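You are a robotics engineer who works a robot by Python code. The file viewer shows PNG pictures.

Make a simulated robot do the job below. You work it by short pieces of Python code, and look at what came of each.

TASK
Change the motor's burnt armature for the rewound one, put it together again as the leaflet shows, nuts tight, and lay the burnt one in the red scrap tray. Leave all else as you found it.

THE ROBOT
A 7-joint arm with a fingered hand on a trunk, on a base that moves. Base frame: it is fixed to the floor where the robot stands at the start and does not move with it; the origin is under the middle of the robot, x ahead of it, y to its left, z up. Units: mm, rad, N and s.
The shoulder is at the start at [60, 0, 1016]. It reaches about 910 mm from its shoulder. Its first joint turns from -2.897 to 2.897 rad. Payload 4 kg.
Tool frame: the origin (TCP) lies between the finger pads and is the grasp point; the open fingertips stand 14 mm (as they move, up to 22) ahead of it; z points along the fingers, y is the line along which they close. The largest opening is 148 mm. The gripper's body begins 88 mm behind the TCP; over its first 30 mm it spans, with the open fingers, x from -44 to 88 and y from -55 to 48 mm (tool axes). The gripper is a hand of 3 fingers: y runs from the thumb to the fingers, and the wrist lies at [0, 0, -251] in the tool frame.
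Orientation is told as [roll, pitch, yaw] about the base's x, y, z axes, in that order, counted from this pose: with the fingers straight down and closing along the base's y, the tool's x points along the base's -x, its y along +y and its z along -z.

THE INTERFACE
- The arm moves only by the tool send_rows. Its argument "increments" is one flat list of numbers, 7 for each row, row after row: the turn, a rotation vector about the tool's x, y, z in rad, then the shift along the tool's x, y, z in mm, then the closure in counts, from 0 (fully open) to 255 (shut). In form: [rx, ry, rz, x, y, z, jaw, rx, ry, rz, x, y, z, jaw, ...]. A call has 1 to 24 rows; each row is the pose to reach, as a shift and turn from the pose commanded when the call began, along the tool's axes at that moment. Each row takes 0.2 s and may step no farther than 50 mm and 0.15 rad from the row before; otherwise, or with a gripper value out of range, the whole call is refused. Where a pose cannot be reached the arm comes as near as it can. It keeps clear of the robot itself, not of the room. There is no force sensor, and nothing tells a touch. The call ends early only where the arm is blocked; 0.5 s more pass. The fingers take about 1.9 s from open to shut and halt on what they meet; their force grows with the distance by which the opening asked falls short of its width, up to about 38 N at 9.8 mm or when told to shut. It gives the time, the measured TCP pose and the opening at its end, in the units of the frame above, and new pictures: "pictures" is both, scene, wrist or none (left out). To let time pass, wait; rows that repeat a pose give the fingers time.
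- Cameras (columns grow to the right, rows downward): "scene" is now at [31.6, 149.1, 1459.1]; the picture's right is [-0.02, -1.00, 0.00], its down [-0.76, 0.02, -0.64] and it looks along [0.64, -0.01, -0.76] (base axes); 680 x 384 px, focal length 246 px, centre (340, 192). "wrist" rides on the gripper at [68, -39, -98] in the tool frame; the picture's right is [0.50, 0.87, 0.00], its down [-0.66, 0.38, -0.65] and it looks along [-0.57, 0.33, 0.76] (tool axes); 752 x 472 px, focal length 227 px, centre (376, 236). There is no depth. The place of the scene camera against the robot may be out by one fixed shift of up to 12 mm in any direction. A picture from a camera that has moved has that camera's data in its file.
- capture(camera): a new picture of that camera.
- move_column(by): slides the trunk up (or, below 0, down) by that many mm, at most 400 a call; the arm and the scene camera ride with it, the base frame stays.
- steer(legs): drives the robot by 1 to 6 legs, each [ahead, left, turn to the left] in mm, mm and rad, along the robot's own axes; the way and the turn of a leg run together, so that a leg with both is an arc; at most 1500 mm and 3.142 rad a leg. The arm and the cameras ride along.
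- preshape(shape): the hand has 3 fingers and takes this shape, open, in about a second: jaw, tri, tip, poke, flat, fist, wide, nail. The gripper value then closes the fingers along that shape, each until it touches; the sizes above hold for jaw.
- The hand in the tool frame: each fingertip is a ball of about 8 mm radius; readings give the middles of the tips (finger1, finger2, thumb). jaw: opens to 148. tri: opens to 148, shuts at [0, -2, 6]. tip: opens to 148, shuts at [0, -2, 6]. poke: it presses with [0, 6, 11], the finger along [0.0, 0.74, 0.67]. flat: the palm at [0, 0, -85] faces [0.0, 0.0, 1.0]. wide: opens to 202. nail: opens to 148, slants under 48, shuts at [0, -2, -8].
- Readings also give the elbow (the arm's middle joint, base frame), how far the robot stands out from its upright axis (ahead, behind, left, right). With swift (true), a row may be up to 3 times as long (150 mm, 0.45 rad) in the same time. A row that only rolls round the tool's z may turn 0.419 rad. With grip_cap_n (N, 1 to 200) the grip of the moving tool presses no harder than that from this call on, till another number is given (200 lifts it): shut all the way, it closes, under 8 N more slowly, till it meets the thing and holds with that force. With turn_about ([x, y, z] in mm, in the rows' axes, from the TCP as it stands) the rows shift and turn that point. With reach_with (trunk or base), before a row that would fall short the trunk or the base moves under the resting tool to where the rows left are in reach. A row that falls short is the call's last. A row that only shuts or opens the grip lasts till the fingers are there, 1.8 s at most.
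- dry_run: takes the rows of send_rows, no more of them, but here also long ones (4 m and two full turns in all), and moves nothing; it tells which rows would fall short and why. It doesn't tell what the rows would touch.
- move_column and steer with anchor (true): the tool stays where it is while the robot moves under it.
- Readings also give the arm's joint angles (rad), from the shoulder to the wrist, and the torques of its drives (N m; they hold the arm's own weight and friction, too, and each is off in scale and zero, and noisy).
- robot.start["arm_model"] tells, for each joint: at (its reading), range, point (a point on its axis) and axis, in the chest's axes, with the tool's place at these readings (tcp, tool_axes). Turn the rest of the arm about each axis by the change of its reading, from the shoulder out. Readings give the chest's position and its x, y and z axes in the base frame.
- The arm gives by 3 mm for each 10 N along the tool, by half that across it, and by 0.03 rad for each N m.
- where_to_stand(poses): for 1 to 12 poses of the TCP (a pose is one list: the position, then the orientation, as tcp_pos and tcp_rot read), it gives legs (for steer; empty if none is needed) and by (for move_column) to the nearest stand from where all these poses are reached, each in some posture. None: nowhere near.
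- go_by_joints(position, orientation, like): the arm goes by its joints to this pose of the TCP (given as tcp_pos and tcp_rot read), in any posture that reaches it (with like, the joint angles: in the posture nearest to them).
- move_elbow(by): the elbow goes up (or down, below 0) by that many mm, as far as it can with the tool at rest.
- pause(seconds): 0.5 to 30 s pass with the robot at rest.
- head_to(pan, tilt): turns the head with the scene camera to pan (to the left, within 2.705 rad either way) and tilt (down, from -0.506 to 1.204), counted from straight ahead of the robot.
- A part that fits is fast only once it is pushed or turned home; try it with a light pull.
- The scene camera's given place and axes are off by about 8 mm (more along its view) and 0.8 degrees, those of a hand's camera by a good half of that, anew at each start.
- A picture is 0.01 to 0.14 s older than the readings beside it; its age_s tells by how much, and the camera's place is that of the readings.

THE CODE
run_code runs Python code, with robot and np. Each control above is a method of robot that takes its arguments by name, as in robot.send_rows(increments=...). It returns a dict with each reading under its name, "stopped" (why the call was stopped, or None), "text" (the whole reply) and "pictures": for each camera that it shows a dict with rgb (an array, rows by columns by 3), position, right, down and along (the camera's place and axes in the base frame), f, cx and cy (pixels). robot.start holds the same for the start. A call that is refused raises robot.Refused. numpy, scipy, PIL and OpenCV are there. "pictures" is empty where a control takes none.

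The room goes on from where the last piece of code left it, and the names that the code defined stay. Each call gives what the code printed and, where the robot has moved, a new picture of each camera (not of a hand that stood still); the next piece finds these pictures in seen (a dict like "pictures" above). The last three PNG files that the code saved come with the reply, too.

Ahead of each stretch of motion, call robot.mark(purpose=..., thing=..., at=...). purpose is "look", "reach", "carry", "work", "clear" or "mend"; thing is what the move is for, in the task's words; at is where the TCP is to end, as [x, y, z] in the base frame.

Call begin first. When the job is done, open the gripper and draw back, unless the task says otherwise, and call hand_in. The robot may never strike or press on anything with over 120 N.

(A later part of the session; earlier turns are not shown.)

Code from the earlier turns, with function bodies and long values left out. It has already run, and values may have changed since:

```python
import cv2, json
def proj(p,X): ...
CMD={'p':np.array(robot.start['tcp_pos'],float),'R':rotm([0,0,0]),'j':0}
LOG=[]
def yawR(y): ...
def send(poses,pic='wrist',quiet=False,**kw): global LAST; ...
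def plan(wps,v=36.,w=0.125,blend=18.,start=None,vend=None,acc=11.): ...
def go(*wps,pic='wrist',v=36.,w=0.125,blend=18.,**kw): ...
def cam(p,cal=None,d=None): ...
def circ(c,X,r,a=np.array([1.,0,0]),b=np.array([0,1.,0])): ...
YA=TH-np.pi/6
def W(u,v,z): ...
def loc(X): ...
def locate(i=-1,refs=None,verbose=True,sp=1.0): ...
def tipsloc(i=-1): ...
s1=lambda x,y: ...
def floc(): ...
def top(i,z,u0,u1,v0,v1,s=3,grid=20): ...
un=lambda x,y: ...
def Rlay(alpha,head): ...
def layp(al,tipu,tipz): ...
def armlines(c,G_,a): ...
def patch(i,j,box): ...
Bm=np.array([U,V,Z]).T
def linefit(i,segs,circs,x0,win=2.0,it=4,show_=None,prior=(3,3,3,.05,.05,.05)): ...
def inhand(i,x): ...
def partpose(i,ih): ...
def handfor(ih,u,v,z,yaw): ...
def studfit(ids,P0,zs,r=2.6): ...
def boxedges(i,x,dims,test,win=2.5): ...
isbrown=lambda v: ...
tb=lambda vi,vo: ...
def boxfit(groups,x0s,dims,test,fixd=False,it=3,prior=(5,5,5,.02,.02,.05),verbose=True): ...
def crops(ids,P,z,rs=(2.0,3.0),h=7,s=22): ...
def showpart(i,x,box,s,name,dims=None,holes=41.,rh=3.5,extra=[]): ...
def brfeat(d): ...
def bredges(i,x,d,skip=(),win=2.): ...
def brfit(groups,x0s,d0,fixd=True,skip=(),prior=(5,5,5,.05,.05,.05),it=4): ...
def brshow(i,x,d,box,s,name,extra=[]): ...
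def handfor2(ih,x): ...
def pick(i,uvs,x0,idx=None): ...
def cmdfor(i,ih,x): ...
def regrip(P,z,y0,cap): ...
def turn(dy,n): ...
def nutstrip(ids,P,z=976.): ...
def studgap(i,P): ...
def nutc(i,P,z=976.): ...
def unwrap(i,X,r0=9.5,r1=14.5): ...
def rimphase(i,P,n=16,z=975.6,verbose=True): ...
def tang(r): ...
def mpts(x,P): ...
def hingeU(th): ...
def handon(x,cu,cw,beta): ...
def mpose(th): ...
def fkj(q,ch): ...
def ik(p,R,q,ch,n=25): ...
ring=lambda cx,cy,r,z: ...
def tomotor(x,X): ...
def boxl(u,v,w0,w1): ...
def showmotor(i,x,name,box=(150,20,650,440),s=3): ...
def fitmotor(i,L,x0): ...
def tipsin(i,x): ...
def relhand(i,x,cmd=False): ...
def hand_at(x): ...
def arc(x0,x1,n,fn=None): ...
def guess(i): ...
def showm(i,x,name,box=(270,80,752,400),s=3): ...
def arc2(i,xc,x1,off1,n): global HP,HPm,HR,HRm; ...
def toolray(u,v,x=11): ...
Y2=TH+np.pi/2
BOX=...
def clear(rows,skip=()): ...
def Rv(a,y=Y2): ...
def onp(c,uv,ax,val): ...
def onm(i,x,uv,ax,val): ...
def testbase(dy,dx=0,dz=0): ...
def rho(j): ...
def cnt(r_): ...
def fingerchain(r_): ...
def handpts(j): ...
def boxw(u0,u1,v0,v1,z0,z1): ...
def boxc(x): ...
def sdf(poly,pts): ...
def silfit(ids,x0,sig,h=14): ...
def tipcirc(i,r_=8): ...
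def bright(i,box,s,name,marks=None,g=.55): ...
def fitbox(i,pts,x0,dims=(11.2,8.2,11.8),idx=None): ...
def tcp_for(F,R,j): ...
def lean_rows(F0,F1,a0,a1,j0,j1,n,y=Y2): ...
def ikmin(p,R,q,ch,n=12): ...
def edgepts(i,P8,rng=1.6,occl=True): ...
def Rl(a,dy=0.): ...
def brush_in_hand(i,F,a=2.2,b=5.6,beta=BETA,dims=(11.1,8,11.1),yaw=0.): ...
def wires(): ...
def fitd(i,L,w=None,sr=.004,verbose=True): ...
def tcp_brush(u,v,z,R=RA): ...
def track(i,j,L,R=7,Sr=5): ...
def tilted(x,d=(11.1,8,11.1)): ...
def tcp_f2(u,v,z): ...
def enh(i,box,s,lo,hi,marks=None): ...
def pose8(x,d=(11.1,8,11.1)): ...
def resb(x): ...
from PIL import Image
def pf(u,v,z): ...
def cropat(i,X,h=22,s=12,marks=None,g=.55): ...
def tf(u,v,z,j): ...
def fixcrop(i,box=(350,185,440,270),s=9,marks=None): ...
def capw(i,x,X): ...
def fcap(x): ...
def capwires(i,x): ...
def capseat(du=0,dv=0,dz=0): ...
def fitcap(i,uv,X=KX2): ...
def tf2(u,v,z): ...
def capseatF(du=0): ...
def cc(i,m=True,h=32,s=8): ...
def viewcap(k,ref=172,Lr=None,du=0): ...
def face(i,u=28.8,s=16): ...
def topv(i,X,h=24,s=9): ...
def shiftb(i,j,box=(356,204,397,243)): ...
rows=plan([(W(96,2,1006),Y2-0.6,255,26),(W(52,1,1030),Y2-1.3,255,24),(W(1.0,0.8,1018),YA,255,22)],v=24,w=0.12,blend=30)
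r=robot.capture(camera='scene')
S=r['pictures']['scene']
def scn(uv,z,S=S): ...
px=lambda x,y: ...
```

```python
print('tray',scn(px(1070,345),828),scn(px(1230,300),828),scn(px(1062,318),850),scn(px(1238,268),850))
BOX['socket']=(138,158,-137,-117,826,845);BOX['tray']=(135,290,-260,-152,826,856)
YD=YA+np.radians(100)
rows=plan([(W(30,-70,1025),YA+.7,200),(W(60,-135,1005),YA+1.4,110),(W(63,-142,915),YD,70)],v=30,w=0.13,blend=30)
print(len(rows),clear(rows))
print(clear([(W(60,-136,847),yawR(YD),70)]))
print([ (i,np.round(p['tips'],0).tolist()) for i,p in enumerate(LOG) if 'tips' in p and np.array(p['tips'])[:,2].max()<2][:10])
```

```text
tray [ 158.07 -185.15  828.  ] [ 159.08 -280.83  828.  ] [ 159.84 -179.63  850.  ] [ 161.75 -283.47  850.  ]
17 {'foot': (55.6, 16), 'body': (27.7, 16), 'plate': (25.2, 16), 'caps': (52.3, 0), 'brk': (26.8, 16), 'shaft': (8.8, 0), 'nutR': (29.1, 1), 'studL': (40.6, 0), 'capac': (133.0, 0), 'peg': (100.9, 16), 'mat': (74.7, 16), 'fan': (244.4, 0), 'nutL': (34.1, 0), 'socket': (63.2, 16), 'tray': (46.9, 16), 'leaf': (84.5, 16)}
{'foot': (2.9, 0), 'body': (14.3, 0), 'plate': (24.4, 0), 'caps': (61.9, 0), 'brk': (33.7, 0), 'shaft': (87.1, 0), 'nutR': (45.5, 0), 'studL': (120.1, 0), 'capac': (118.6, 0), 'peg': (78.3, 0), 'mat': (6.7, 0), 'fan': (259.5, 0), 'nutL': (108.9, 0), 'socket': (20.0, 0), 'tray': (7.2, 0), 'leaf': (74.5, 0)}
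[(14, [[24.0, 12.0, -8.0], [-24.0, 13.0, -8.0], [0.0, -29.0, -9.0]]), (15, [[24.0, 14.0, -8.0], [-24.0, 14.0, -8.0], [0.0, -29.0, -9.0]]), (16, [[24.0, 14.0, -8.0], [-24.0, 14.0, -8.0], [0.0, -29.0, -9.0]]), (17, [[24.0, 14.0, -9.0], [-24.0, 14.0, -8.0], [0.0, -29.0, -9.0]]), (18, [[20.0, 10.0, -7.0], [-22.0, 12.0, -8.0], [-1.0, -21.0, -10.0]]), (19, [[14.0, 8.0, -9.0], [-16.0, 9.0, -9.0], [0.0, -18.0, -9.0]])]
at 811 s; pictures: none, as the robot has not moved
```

```python
ims=[]
for i in range(12,28):
    I=np.ascontiguousarray(LOG[i]['rgb'][120:330,250:502]);I=cv2.resize(I,None,fx=1.6,fy=1.6,interpolation=cv2.INTER_CUBIC);cv2.putText(I,str(i),(5,20),0,.7,(0,255,0),2);ims.append(I)
    print(i,loc(LOG[i]['cp']),loc(LOG[i]['tp']),np.round(LOG[i]['tr'],2),np.round(LOG[i]['tips'],1).tolist())
Image.fromarray(np.vstack([np.hstack(ims[k:k+4]) for k in range(0,16,4)])).save('a.png')
```

```text
12 [  0.65  -0.75 975.  ] [  1.63  -0.65 978.5 ] [ 0.   0.  -0.2] [[16.2, 9.4, 5.1], [-13.7, 6.4, 3.6], [-0.2, -15.8, 2.9]]
13 [  0.65  -0.75 971.  ] [  1.89  -1.79 974.5 ] [ 0.   0.  -0.2] [[23.6, 13.8, 5.7], [-23.1, 14.0, 5.3], [0.4, -26.9, 5.3]]
14 [  0.65  -0.75 996.  ] [  1.66  -0.56 996.3 ] [-0.   0.  -0.2] [[23.6, 12.5, -8.0], [-23.7, 12.7, -8.2], [0.0, -28.6, -8.6]]
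15 [ -2.85  -0.95 964.  ] [ -2.86  -1.17 963.8 ] [-0.   0.  -0.2] [[24.5, 13.8, -7.9], [-24.5, 13.5, -7.6], [0.0, -28.6, -8.6]]
16 [ -2.85  -0.95 961.  ] [ -1.16   0.16 961.3 ] [-0.   0.  -0.2] [[24.5, 13.8, -7.9], [-24.5, 13.5, -7.6], [0.0, -28.6, -8.6]]
17 [ -2.85  -0.95 958.8 ] [ -2.29  -0.41 960.  ] [-0.   0.  -0.2] [[24.1, 13.7, -9.2], [-24.5, 13.5, -7.6], [0.0, -28.6, -8.6]]
18 [ -1.85  -0.95 961.8 ] [ -1.94  -0.95 961.1 ] [ 0.   0.  -0.2] [[20.5, 10.1, -7.4], [-22.1, 12.4, -8.1], [-0.7, -21.0, -9.6]]
19 [ -0.85  -0.95 974.  ] [ -0.61  -3.28 975.5 ] [-0.   0.  -0.2] [[13.9, 7.9, -8.8], [-16.3, 9.4, -9.1], [0.3, -18.1, -9.2]]
20 [  0.15 -41.75 998.  ] [  1.87 -42.01 998.1 ] [-0.   0.  -0.2] [[20.9, 11.3, 6.9], [-21.7, 11.9, 6.3], [-0.7, -26.8, 6.0]]
21 [  0.15 -41.95 976.  ] [ -0.5  -41.86 973.8 ] [ 0.    0.   -0.18] [[20.5, 11.6, 6.2], [-20.2, 11.0, 5.9], [0.7, -24.2, 6.3]]
22 [  0.15 -41.95 976.  ] [ -0.53 -42.27 973.3 ] [ 0.    0.   -0.18] [[16.3, 7.8, 6.8], [-15.1, 8.7, 5.1], [0.1, -14.9, 6.0]]
23 [  0.15 -41.95 976.  ] [  0.45 -42.49 976.2 ] [-0.    0.    0.88] [[14.1, 9.1, 4.7], [-16.8, 6.7, 6.3], [0.1, -14.9, 6.0]]
24 [  0.  -41.1 977.8] [ -0.25 -41.1  978.4 ] [-0.    0.    0.93] [[15.4, 8.3, 4.9], [-16.4, 8.4, 4.4], [-0.4, -15.1, 5.0]]
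25 [  0.  -41.1 978.3] [ -0.06 -40.53 979.8 ] [0.   0.   0.92] [[14.3, 8.6, 5.2], [-15.1, 9.1, 5.6], [0.6, -17.3, 5.4]]
26 [  0.  -41.1 982.3] [  0.22 -40.   983.6 ] [0.   0.   0.92] [[11.8, 5.8, 4.1], [-11.1, 6.7, 4.4], [0.4, -12.1, 2.2]]
27 [  0.  -41.1 978. ] [  1.3  -41.19 976.5 ] [-0.   -0.    0.92] [[13.6, 9.6, 5.1], [-14.9, 7.0, 4.9], [0.3, -16.8, 4.7]]
at 811 s; pictures: a.png
```

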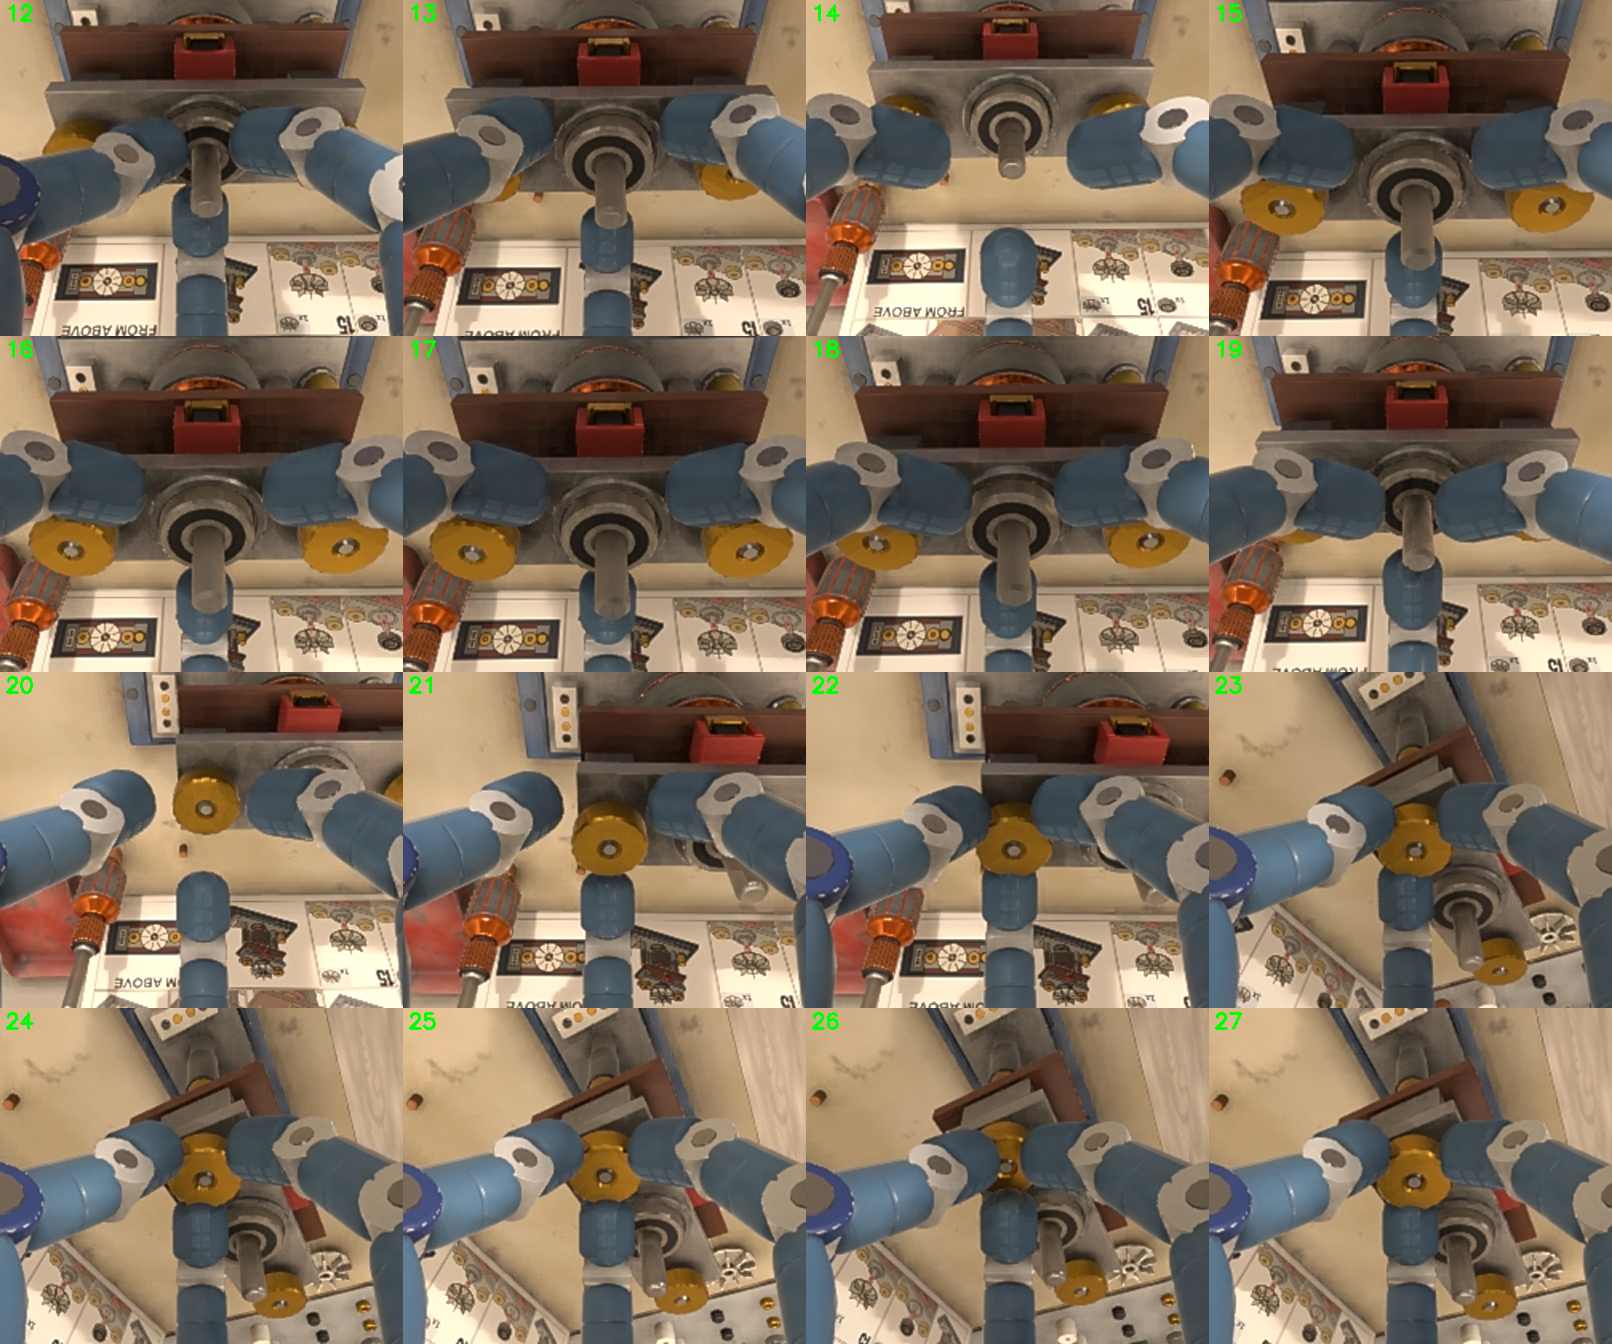

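```python
BOX['tray']=(143,290,-275,-162,826,856)
robot.mark(purpose='mend',thing='bearing that slipped out',at=W(62,-140,905).tolist())
rows=plan([(W(30,-70,1025),YA+.7,200),(W(60,-135,1005),YA+1.4,110),(W(63,-142,905),YD,70)],v=30,w=0.13,blend=30)
send(rows,grip_cap_n=30);locate(255)
Image.fromarray(LOG[255]['rgb']).resize((1504,944),Image.LANCZOS).save('b.png')
```

```text
t 815.1 pos [532.6, 60.5, 904.4] rot [0.005, 0.0, 1.545] w 101.6 stop None 
 cmd [533.5   60.43 905.  ] [0.0, 0.0, 1.541] 70.0 tips [[52.1, 29.5, 6.2], [-51.7, 29.8, 5.7], [0.0, -60.9, 6.2]] 
 q [0.323, 0.658, 0.609, 1.747, -0.464, 0.89, -2.625] tau [-0.2, -13.3, 2.53, -5.42, -0.11, -0.07, 0.05]
 pic 255
 pic 255 n 164 err 0.4 TCP loc [  60.61 -142.05  904.83] minus cmd [-2.39 -0.05 -0.17] rpy [0.0049, -0.0026, 1.5453]
at 815 s; pictures: scene, wrist, b.png
```

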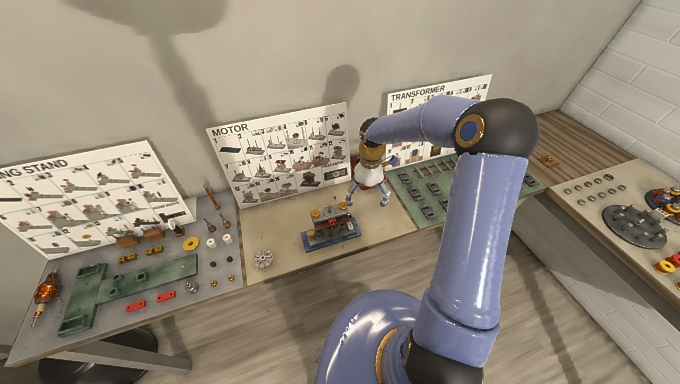

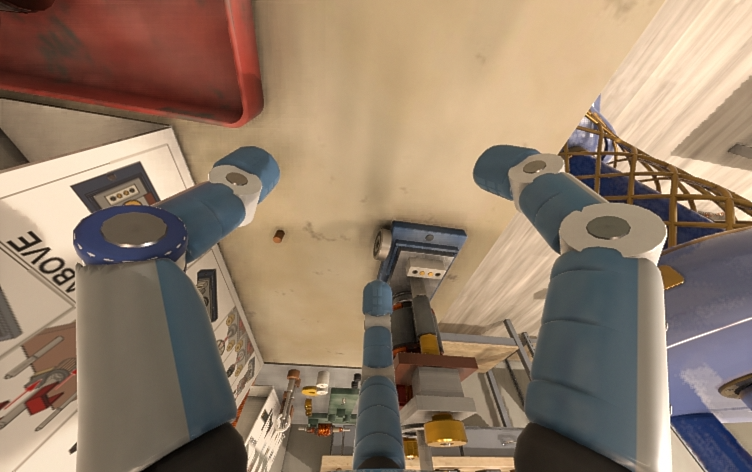

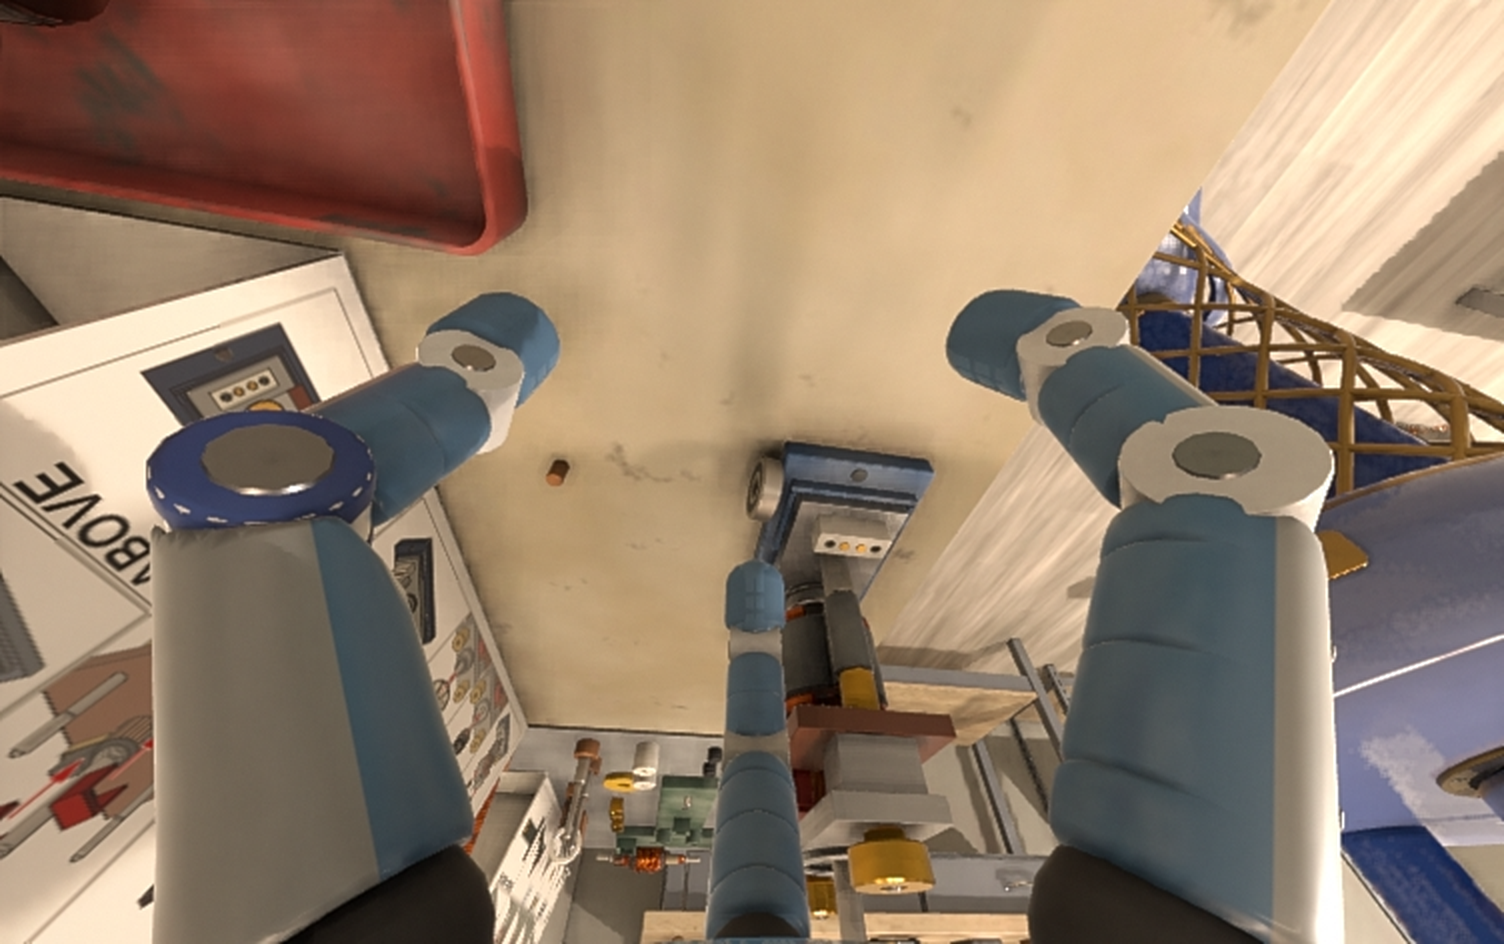

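```python
Image.fromarray(fixcrop(255,(350,205,430,295),11)).save('a.png')
print(loc(cam(LOG[255])['position']))
```

```text
[  75.33 -216.07  996.48]
at 815 s; pictures: t.png, a.png
```

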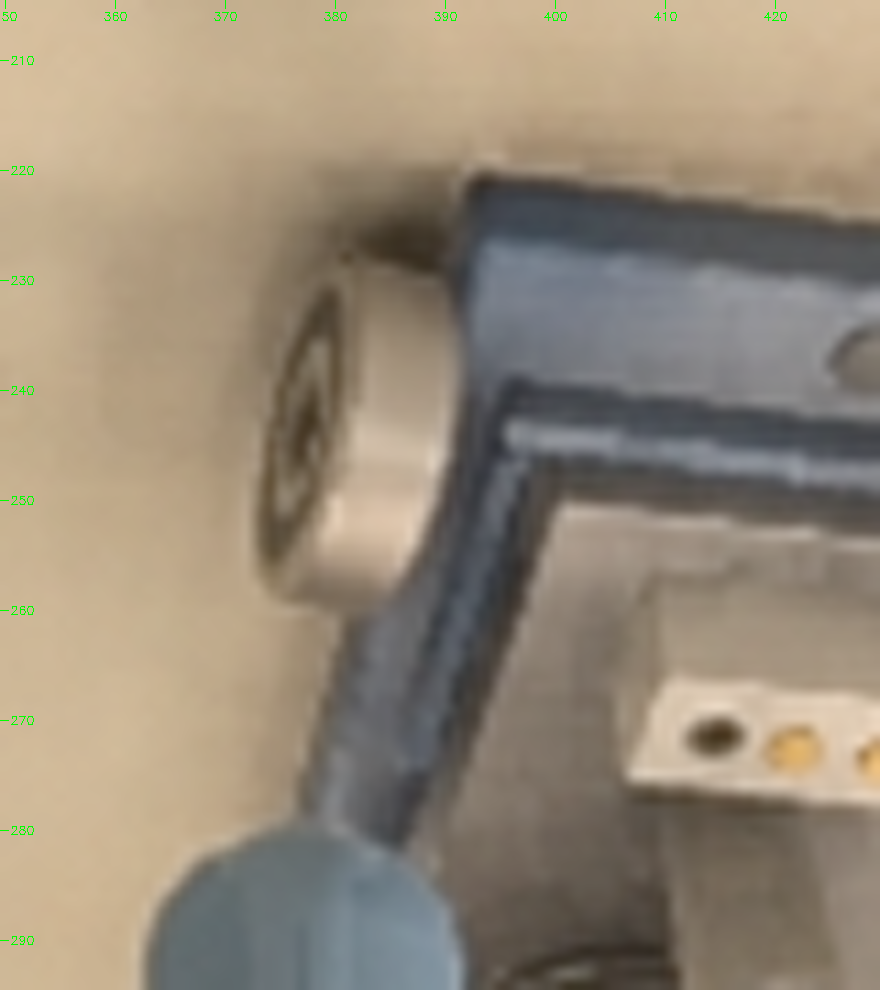

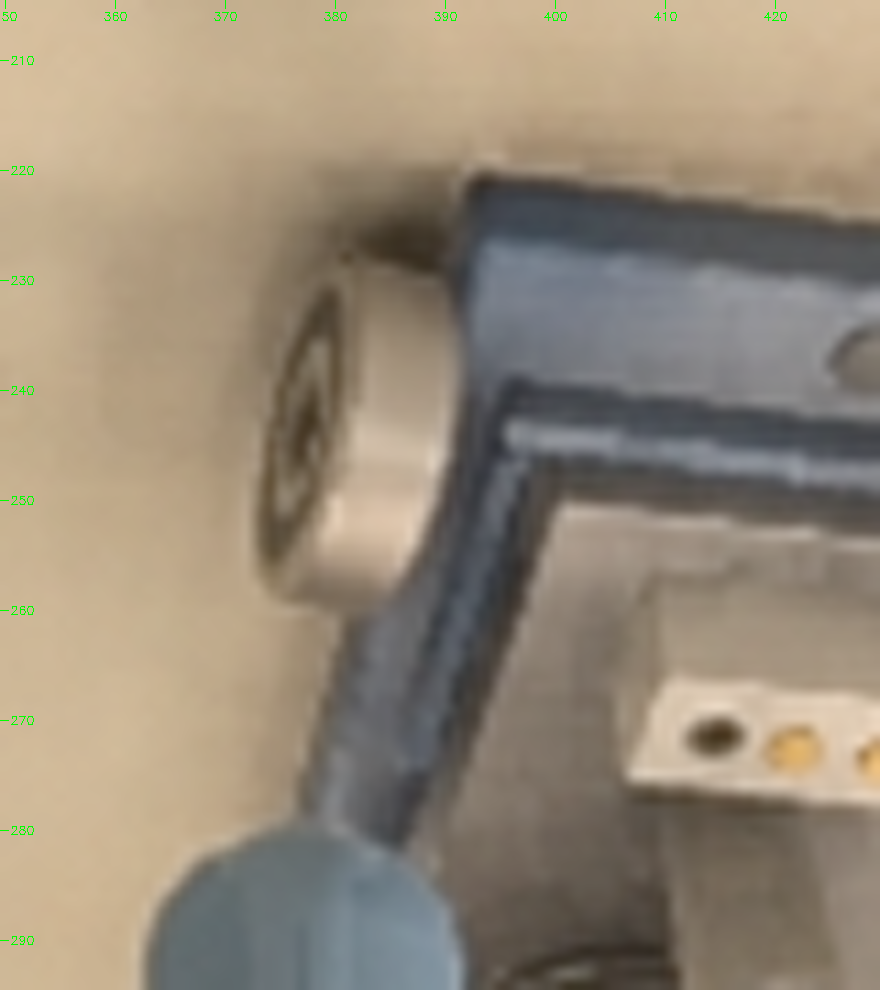

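```python
c=cam(LOG[255])
print('face centre',onp(c,(377.2,243.6),2,841.0))
print('base corner bottom',onp(c,(392.8,220.4),2,826.3),'top',onp(c,(392.3,226.5),2,834),onp(c,(392.3,226.5),2,832.3),'edge far',onp(c,(377,278),2,833))
print('guide corner top',onp(c,(395.5,243),2,839),'foot corner',onp(c,(400.5,250),2,847))
def cylw(c,P,a,r=14.7,t=9.1):
    a=np.array(a,float);a/=np.linalg.norm(a);e1=np.cross(a,[0.01,0,1.]);e1/=np.linalg.norm(e1);e2=np.cross(a,e1)
    return [circ(c,W(*(np.array(P)+s*a*t/2)),rr,Bm@e1,Bm@e2) for s,rr in((1,r),(-1,r),(1,5.1))]
Pf=onp(c,(377.2,243.6),2,841.0)
Image.fromarray(np.hstack([fixcrop(255,(360,215,405,270),14,cylw(c,Pf-np.array([4.55,0,0]),[1,a_,0])) for a_ in(0,-.08)])).save('a.png')
```

```text
face centre [ 46.93 -72.56 841.  ]
base corner bottom [ 35.16 -90.93 826.3 ] top [ 35.85 -89.64 834.  ] [ 35.43 -88.32 832.3 ] edge far [ 35.98 -12.06 833.  ]
guide corner top [ 29.57 -74.4  839.  ] foot corner [ 25.26 -73.72 847.  ]
at 815 s; pictures: t.png, a.png
```

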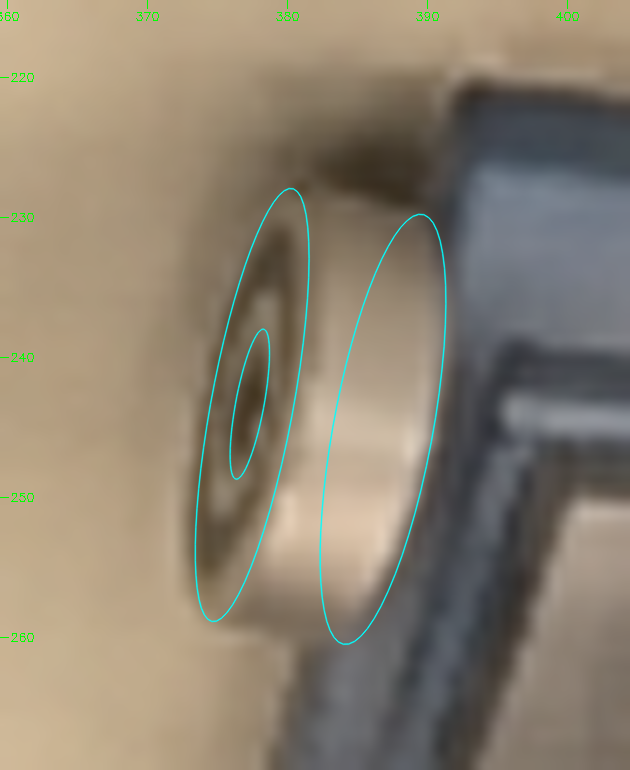

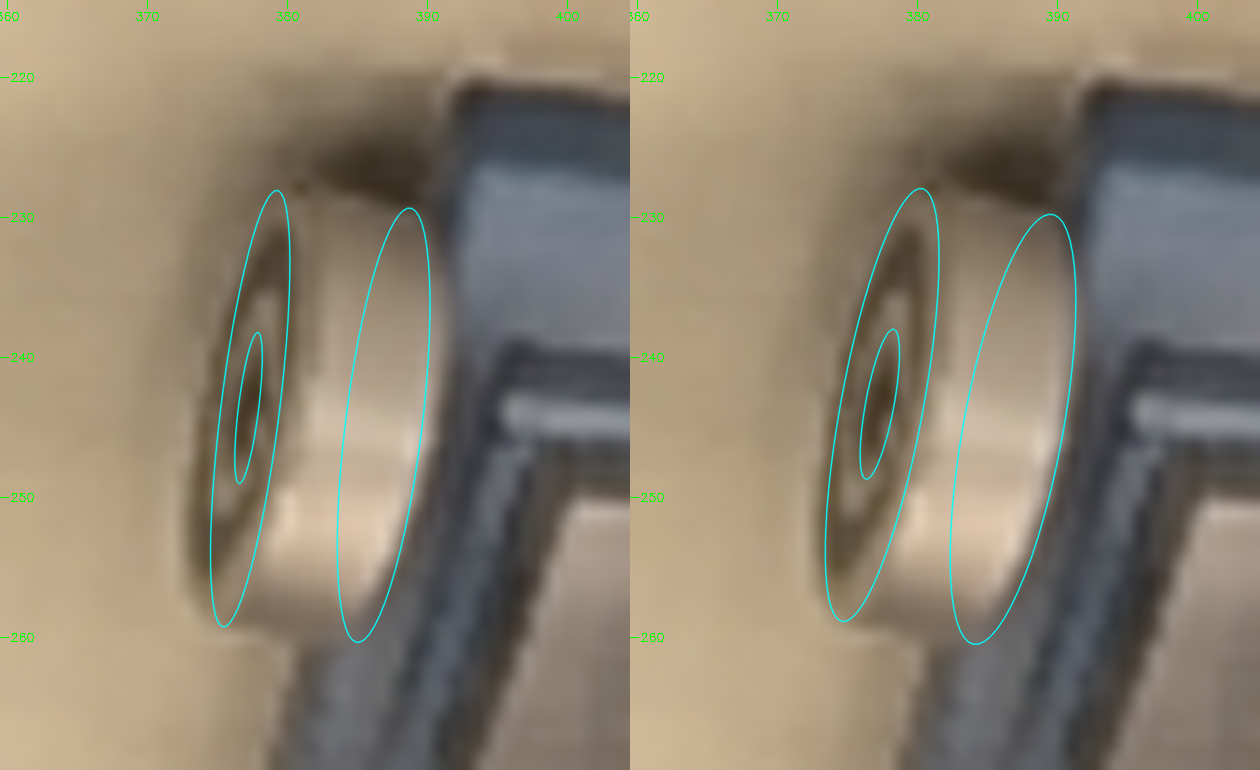

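```python
print('terminal',[onp(c,u,2,859) for u in((406.5,275.5),(410.5,266))],'bottom',onp(c,(409,257),2,847))
print('tray rim',onp(c,(247,122),2,850),onp(c,(238,0),2,850),'bottom',onp(c,(262,105),2,826.3))
YE=YA+np.pi/2;RE=yawR(YE)
def tcp2(tip,j,R=RE): return W(*tip)-R@np.array([-.866*rho(j),.5*rho(j),6])
BOX['foot']=(-36,36,-92,92,826,833.5);BOX['foot2']=(-30,30,-80,80,833,840);BOX['foot3']=(-26,26,-75.5,75.5,838,847);BOX['term']=(-14,14,-70,-56,847,860)
BOX['tray']=(141,290,-275,-162,826,856)
rows=plan([(tcp2((28,-72,880),24),YE,24),(tcp2((28.5,-71.5,858.7),24),YE,24,10)],v=20,blend=10)
print(len(rows),clear(rows),loc(rows[-1][0]))
print(clear([(tcp2((62,-74,843),24),RE,24)]))
```

```text
terminal [array([ 15.21, -52.87, 859.  ]), array([ 15.2 , -66.68, 859.  ])] bottom [ 14.93 -65.93 847.  ]
tray rim [ 142.59 -165.31  850.  ] [ 136.94 -217.59  850.  ] bottom [ 141.79 -169.69  826.3 ]
6 {'foot': (17.2, 5), 'body': (12.2, 5), 'plate': (14.0, 2), 'caps': (57.4, 1), 'brk': (16.0, 3), 'shaft': (69.3, 1), 'nutR': (24.7, 1), 'studL': (109.1, 1), 'capac': (118.7, 5), 'peg': (96.4, 0), 'mat': (24.4, 5), 'fan': (259.1, 5), 'nutL': (96.9, 1), 'socket': (54.5, 0), 'tray': (38.8, 0), 'foot2': (10.7, 5), 'foot3': (4.0, 5), 'term': (6.5, 5), 'leaf': (86.1, 0)} [  28.5 -146.5  864.7]
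{'foot': (19.7, 0), 'body': (31.5, 0), 'plate': (38.9, 0), 'caps': (74.8, 0), 'brk': (47.6, 0), 'shaft': (100.5, 0), 'nutR': (56.9, 0), 'studL': (133.5, 0), 'capac': (130.1, 0), 'peg': (65.6, 0), 'mat': (8.7, 0), 'fan': (265.0, 0), 'nutL': (121.5, 0), 'socket': (42.5, 0), 'tray': (5.8, 0), 'foot2': (24.1, 0), 'foot3': (27.7, 0), 'term': (39.3, 0), 'leaf': (65.9, 0)}
at 815 s; pictures: none, as the robot has not moved
```

```python
BOX['tray']=(137,290,-275,-162,826,856)
robot.mark(purpose='mend',thing='bearing: tip it flat',at=rows[-1][0].tolist())
rows=plan([(tcp2((29,-72,880),24),YE,24),(tcp2((29,-71.5,859.2),24),YE,24,9)],v=18,blend=10)
send(rows);locate(256);print(tipsloc(256),floc())
c=cam(LOG[256]);uv=proj(c,W(42,-72,845)).astype(int)
Image.fromarray(fixcrop(256,(uv[0]-35,uv[1]-40,uv[0]+55,uv[1]+45),11,cylw(c,(42.3,-72.3,841),[1,-.12,0]))).save('a.png')
```

```text
t 816.6 pos [503.6, 45.2, 864.2] rot [0.002, -0.001, 1.374] w 133.1 stop None 
 cmd [502.63  45.5  865.2 ] [0.0, 0.0, 1.366] 24.0 tips [[64.8, 37.0, 6.0], [-65.2, 37.9, 6.5], [-0.6, -75.2, 6.4]] 
 q [0.314, 0.649, 0.534, 1.899, -0.478, 0.724, -2.445] tau [-0.05, -13.57, 2.27, -4.34, -0.08, -0.05, -0.01]
 pic 256
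 pic 256 n 155 err 0.29 TCP loc [  28.42 -146.3   864.21] minus cmd [-0.58  0.2  -0.99] rpy [0.0013, -0.0031, 1.3727]
[[ -35.77 -184.31  858.05]
 [  27.7   -70.86  857.96]
 [  94.09 -182.93  857.72]] [-0.   0.3 -0.7]
at 817 s; pictures: scene, wrist, t.png, a.png
```

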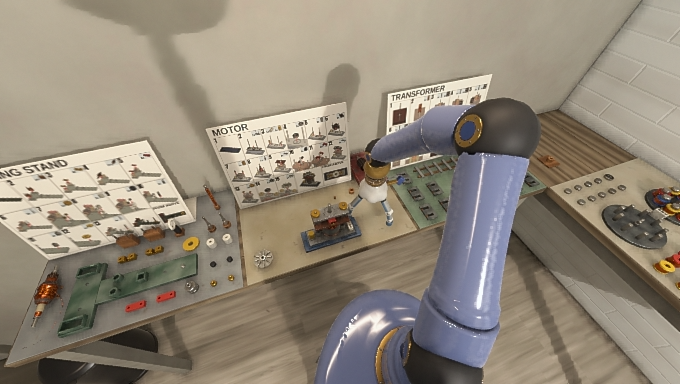

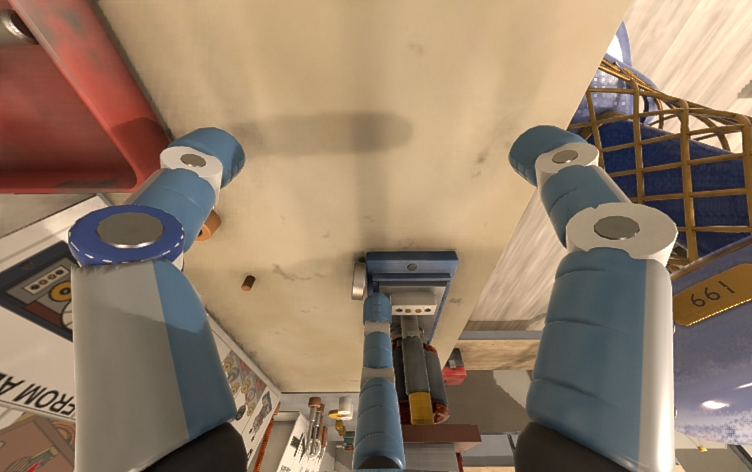

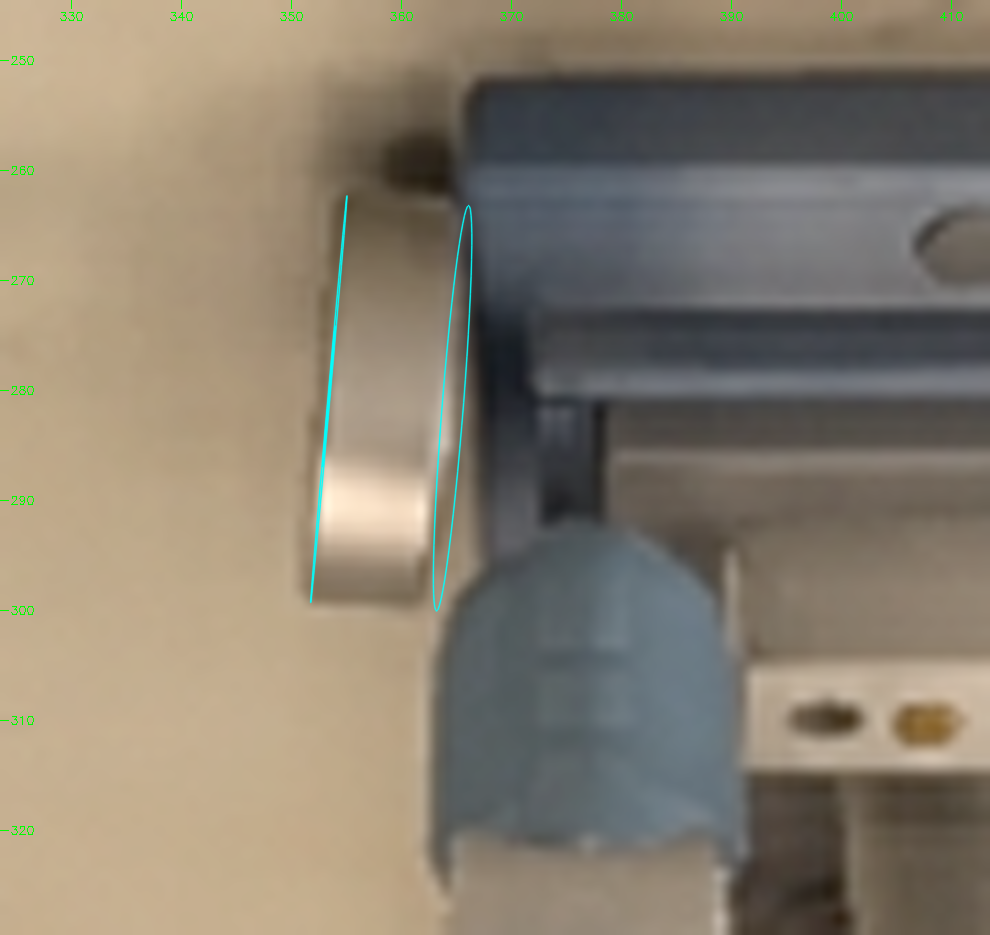

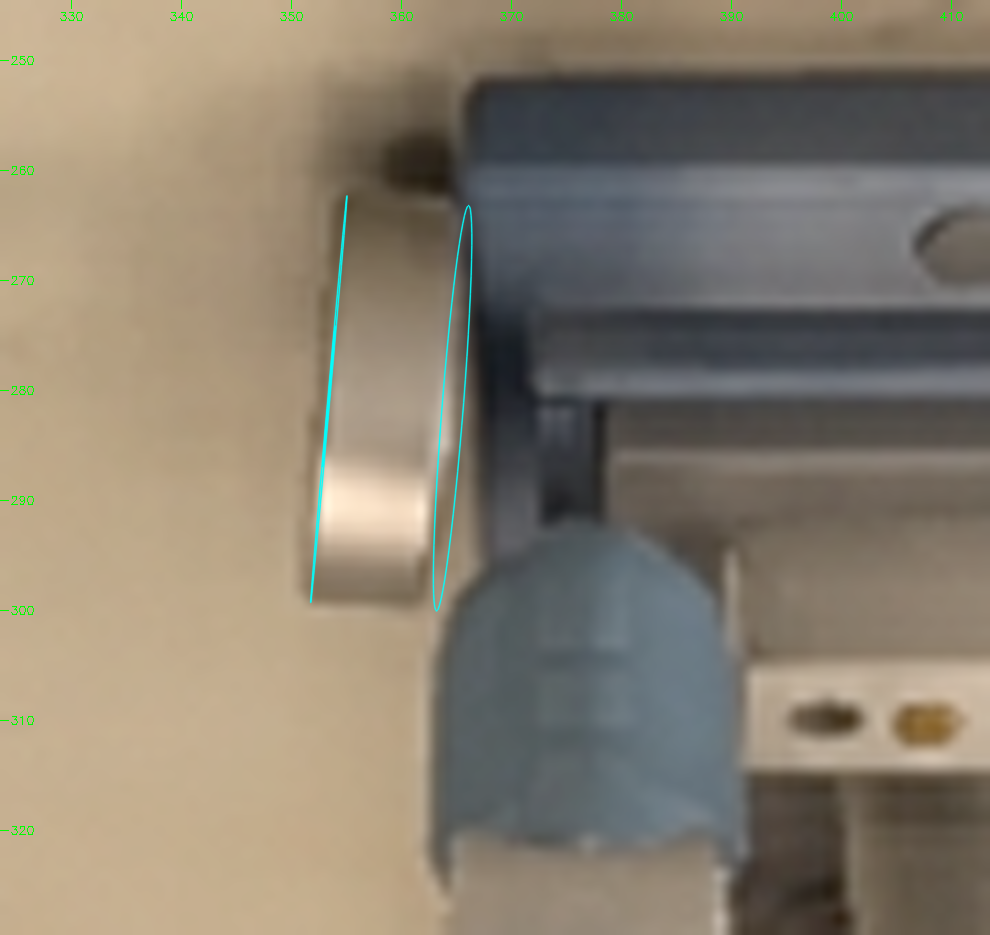

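```python
rows=plan([(tcp2((33,-73,858),24),YE,24,4),(tcp2((48,-74.5,858),24),YE,24,4),(tcp2((62,-76,853),70),YE,70,10)],v=10,blend=3)
print(len(rows),clear(rows))
send(rows);locate(257);print(tipsloc(257),floc())
c=cam(LOG[257]);uv=proj(c,W(60,-74,840)).astype(int)
Image.fromarray(fixcrop(257,(uv[0]-45,uv[1]-45,uv[0]+45,uv[1]+45),11,cylw(c,(62,-74.5,830.8),[0,0,1]))).save('a.png')
```

```text
8 {'foot': (16.5, 1), 'body': (13.5, 0), 'plate': (18.1, 0), 'caps': (61.9, 0), 'brk': (23.3, 0), 'shaft': (79.5, 0), 'nutR': (37.6, 0), 'studL': (116.9, 0), 'capac': (120.4, 0), 'peg': (67.0, 7), 'mat': (18.7, 7), 'fan': (260.5, 0), 'nutL': (105.9, 0), 'socket': (31.5, 7), 'tray': (13.2, 7), 'foot2': (10.4, 0), 'foot3': (4.9, 0), 'term': (10.3, 0), 'leaf': (79.2, 7)}
t 818.7 pos [529.6, 63.8, 857.3] rot [0.002, -0.001, 1.374] w 111.2 stop None 
 cmd [531.14  64.39 859.  ] [0.0, 0.0, 1.366] 70.0 tips [[55.3, 31.7, 6.1], [-54.4, 30.9, 6.1], [-0.4, -63.1, 6.1]] 
 q [0.253, 0.726, 0.524, 1.775, -0.489, 0.775, -2.424] tau [0.39, -14.74, 2.76, -4.62, -0.08, -0.05, -0.03]
 pic 257
 pic 257 n 242 err 0.39 TCP loc [  60.73 -137.08  857.86] minus cmd [-1.27  0.42 -1.14] rpy [0.0019, -0.0028, 1.3729]
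[[   5.84 -169.47  851.66]
 [  60.75  -74.5   851.97]
 [ 115.78 -167.9   851.64]] [-0.   0.3 -1.1]
at 819 s; pictures: scene, wrist, t.png, a.png
```

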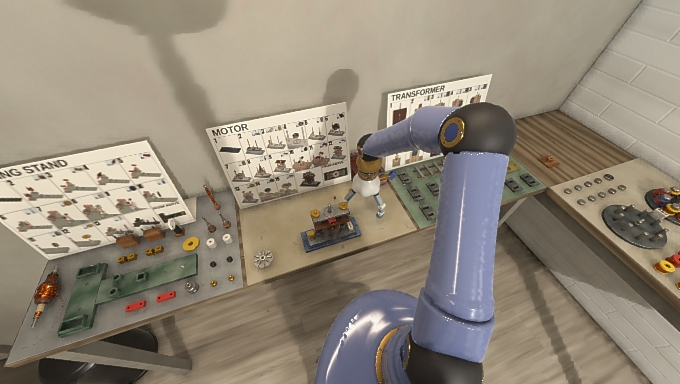

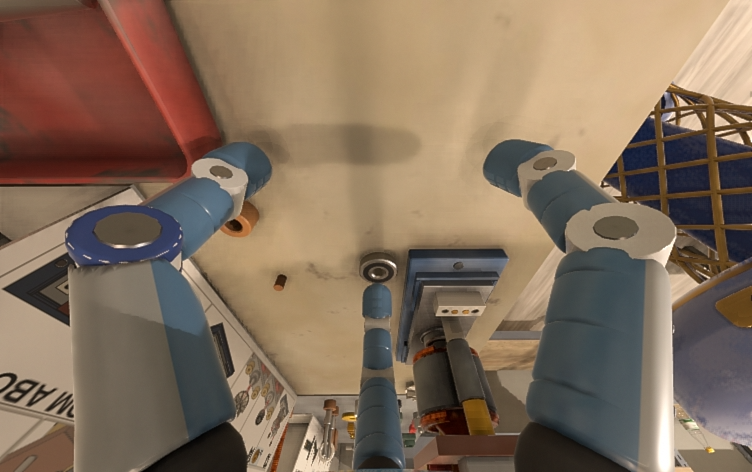

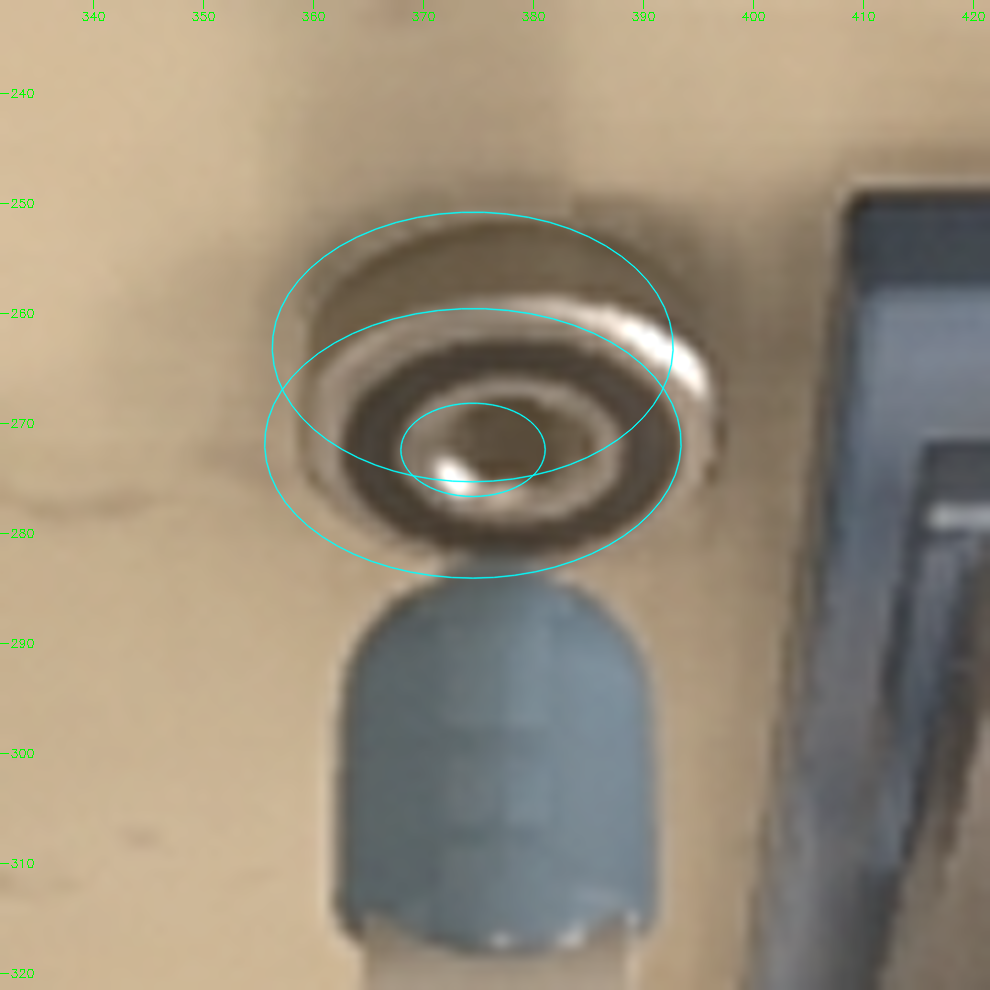

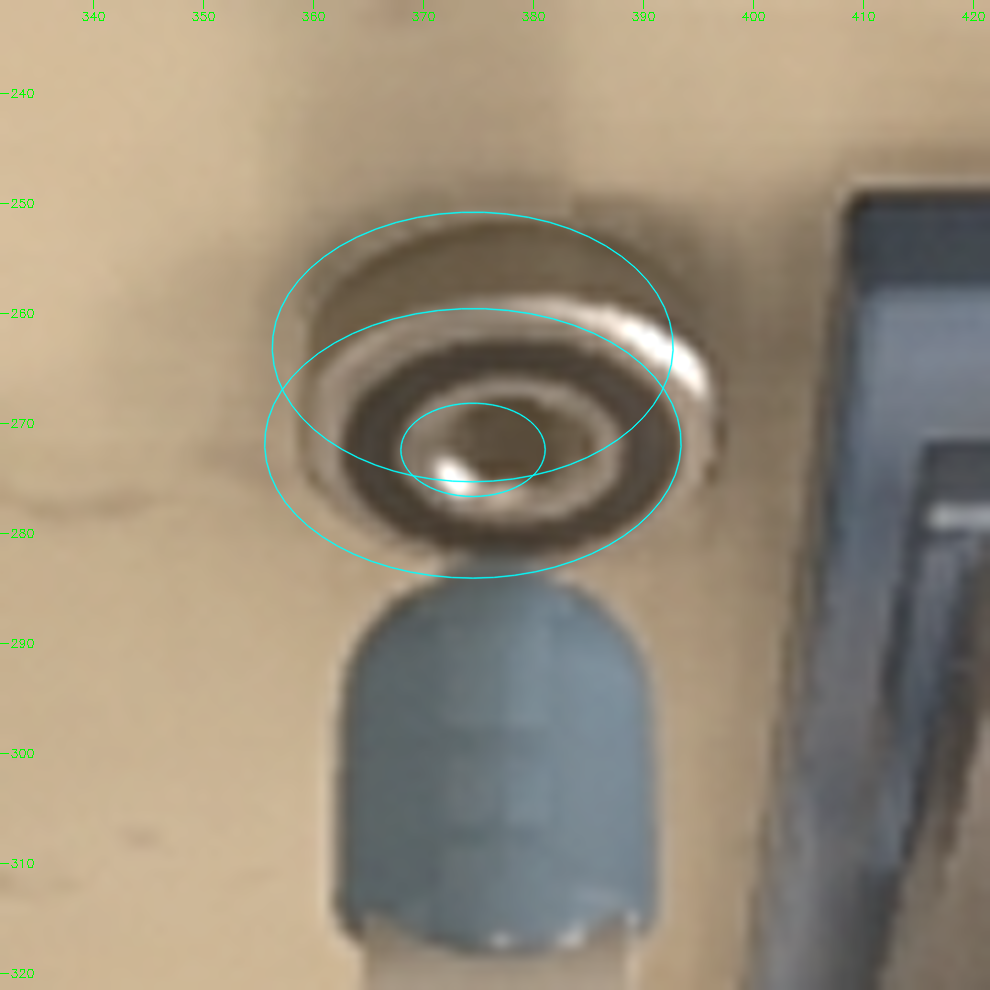

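```python
for i in range(240,253): print(i,loc(LOG[i]['cp']),loc(LOG[i]['tp']),np.round(LOG[i]['tips'],1).tolist())
robot.mark(purpose='mend',thing='bearing: slide it clear of the motor',at=tcp2((62,-140,841),70).tolist())
p0=loc(CMD['p']);go((W(*(p0+[-1.0,0.6,-11.8])),YE,70,6),v=6);locate(258);print(tipsloc(258),floc())
c=cam(LOG[258]);uv=proj(c,W(60,-74,840)).astype(int)
Image.fromarray(fixcrop(258,(uv[0]-45,uv[1]-45,uv[0]+45,uv[1]+45),11,cylw(c,(59.6,-73.7,830.3),[0,0,1],t=8)+tipcirc(258))).save('a.png')
```

```text
240 [  1.   41.3 978.4] [  0.88  40.46 982.5 ] [[14.0, 4.5, 3.9], [-11.9, 6.8, 4.3], [-0.6, -11.8, 3.1]]
241 [  1.   41.3 978.4] [  0.7  40.2 982.9] [[15.3, 4.3, 4.2], [-11.0, 7.1, 4.3], [-0.6, -11.8, 3.1]]
242 [  1.   41.3 977.4] [  1.29  41.69 977.8 ] [[14.9, 9.1, 5.3], [-14.6, 8.1, 4.7], [-0.4, -17.1, 4.3]]
243 [  1.   41.3 977.4] [  0.72  41.56 977.9 ] [[17.7, 4.8, 4.3], [-12.5, 12.7, 5.0], [-0.4, -17.1, 4.3]]
244 [120.5   2.5 864. ] [120.02   1.63 863.  ] [[52.7, 29.7, 6.7], [-52.3, 30.5, 6.1], [0.2, -61.5, 5.8]]
245 [123.21   3.54 847.82] [123.59   4.14 847.4 ] [[52.7, 29.7, 6.7], [-52.3, 30.5, 6.1], [0.2, -61.5, 5.8]]
246 [ 95.21   3.54 846.82] [ 93.23   3.74 846.6 ] [[29.3, 17.3, 5.7], [-28.5, 17.0, 5.5], [0.3, -31.9, 5.7]]
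247 [135.83   2.74 855.  ] [135.95   3.01 853.3 ] [[29.3, 17.3, 5.7], [-28.5, 17.0, 5.5], [-0.2, -32.6, 6.2]]
248 [139.44   2.91 840.7 ] [139.44   2.07 840.  ] [[17.3, 9.3, 4.6], [-18.1, 10.1, 4.7], [0.6, -20.6, 5.2]]
249 [134.44   2.91 856.7 ] [133.49   2.87 856.3 ] [[12.7, 6.2, 3.8], [-14.1, 8.1, 3.9], [0.4, -17.1, 4.4]]
250 [134.44   2.91 847.2 ] [134.28   3.98 846.1 ] [[27.5, 16.3, 6.1], [-28.3, 16.5, 6.4], [0.3, -32.2, 5.8]]
251 [138.3    3.52 838.2 ] [137.34   4.02 839.2 ] [[17.6, 9.8, 6.2], [-18.0, 10.0, 5.2], [0.5, -20.8, 6.1]]
252 [135.3    3.52 852.2 ] [134.21   3.79 851.8 ] [[17.6, 9.8, 6.2], [-18.0, 10.0, 5.2], [0.5, -20.8, 6.1]]
t 819.6 pos [529.0, 64.6, 847.1] rot [0.002, -0.003, 1.374] w 104.1 stop None 
 cmd [530.    64.65 847.2 ] [0.0, 0.0, 1.366] 70.0 tips [[52.7, 31.2, 6.1], [-53.2, 30.5, 5.6], [-0.2, -61.7, 6.0]] 
 q [0.244, 0.745, 0.513, 1.78, -0.503, 0.752, -2.412] tau [0.19, -14.01, 2.7, -4.59, -0.06, -0.07, 0.0]
 pic 258
 pic 258 n 203 err 0.38 TCP loc [  60.37 -136.02  847.34] minus cmd [-0.63  0.87  0.14] rpy [0.0008, -0.0032, 1.3735]
[[   7.23 -166.44  841.1 ]
 [  60.11  -74.68  841.93]
 [ 114.13 -166.29  841.29]] [-0.3  0.2  0.4]
at 820 s; pictures: scene, wrist, t.png, a.png
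```

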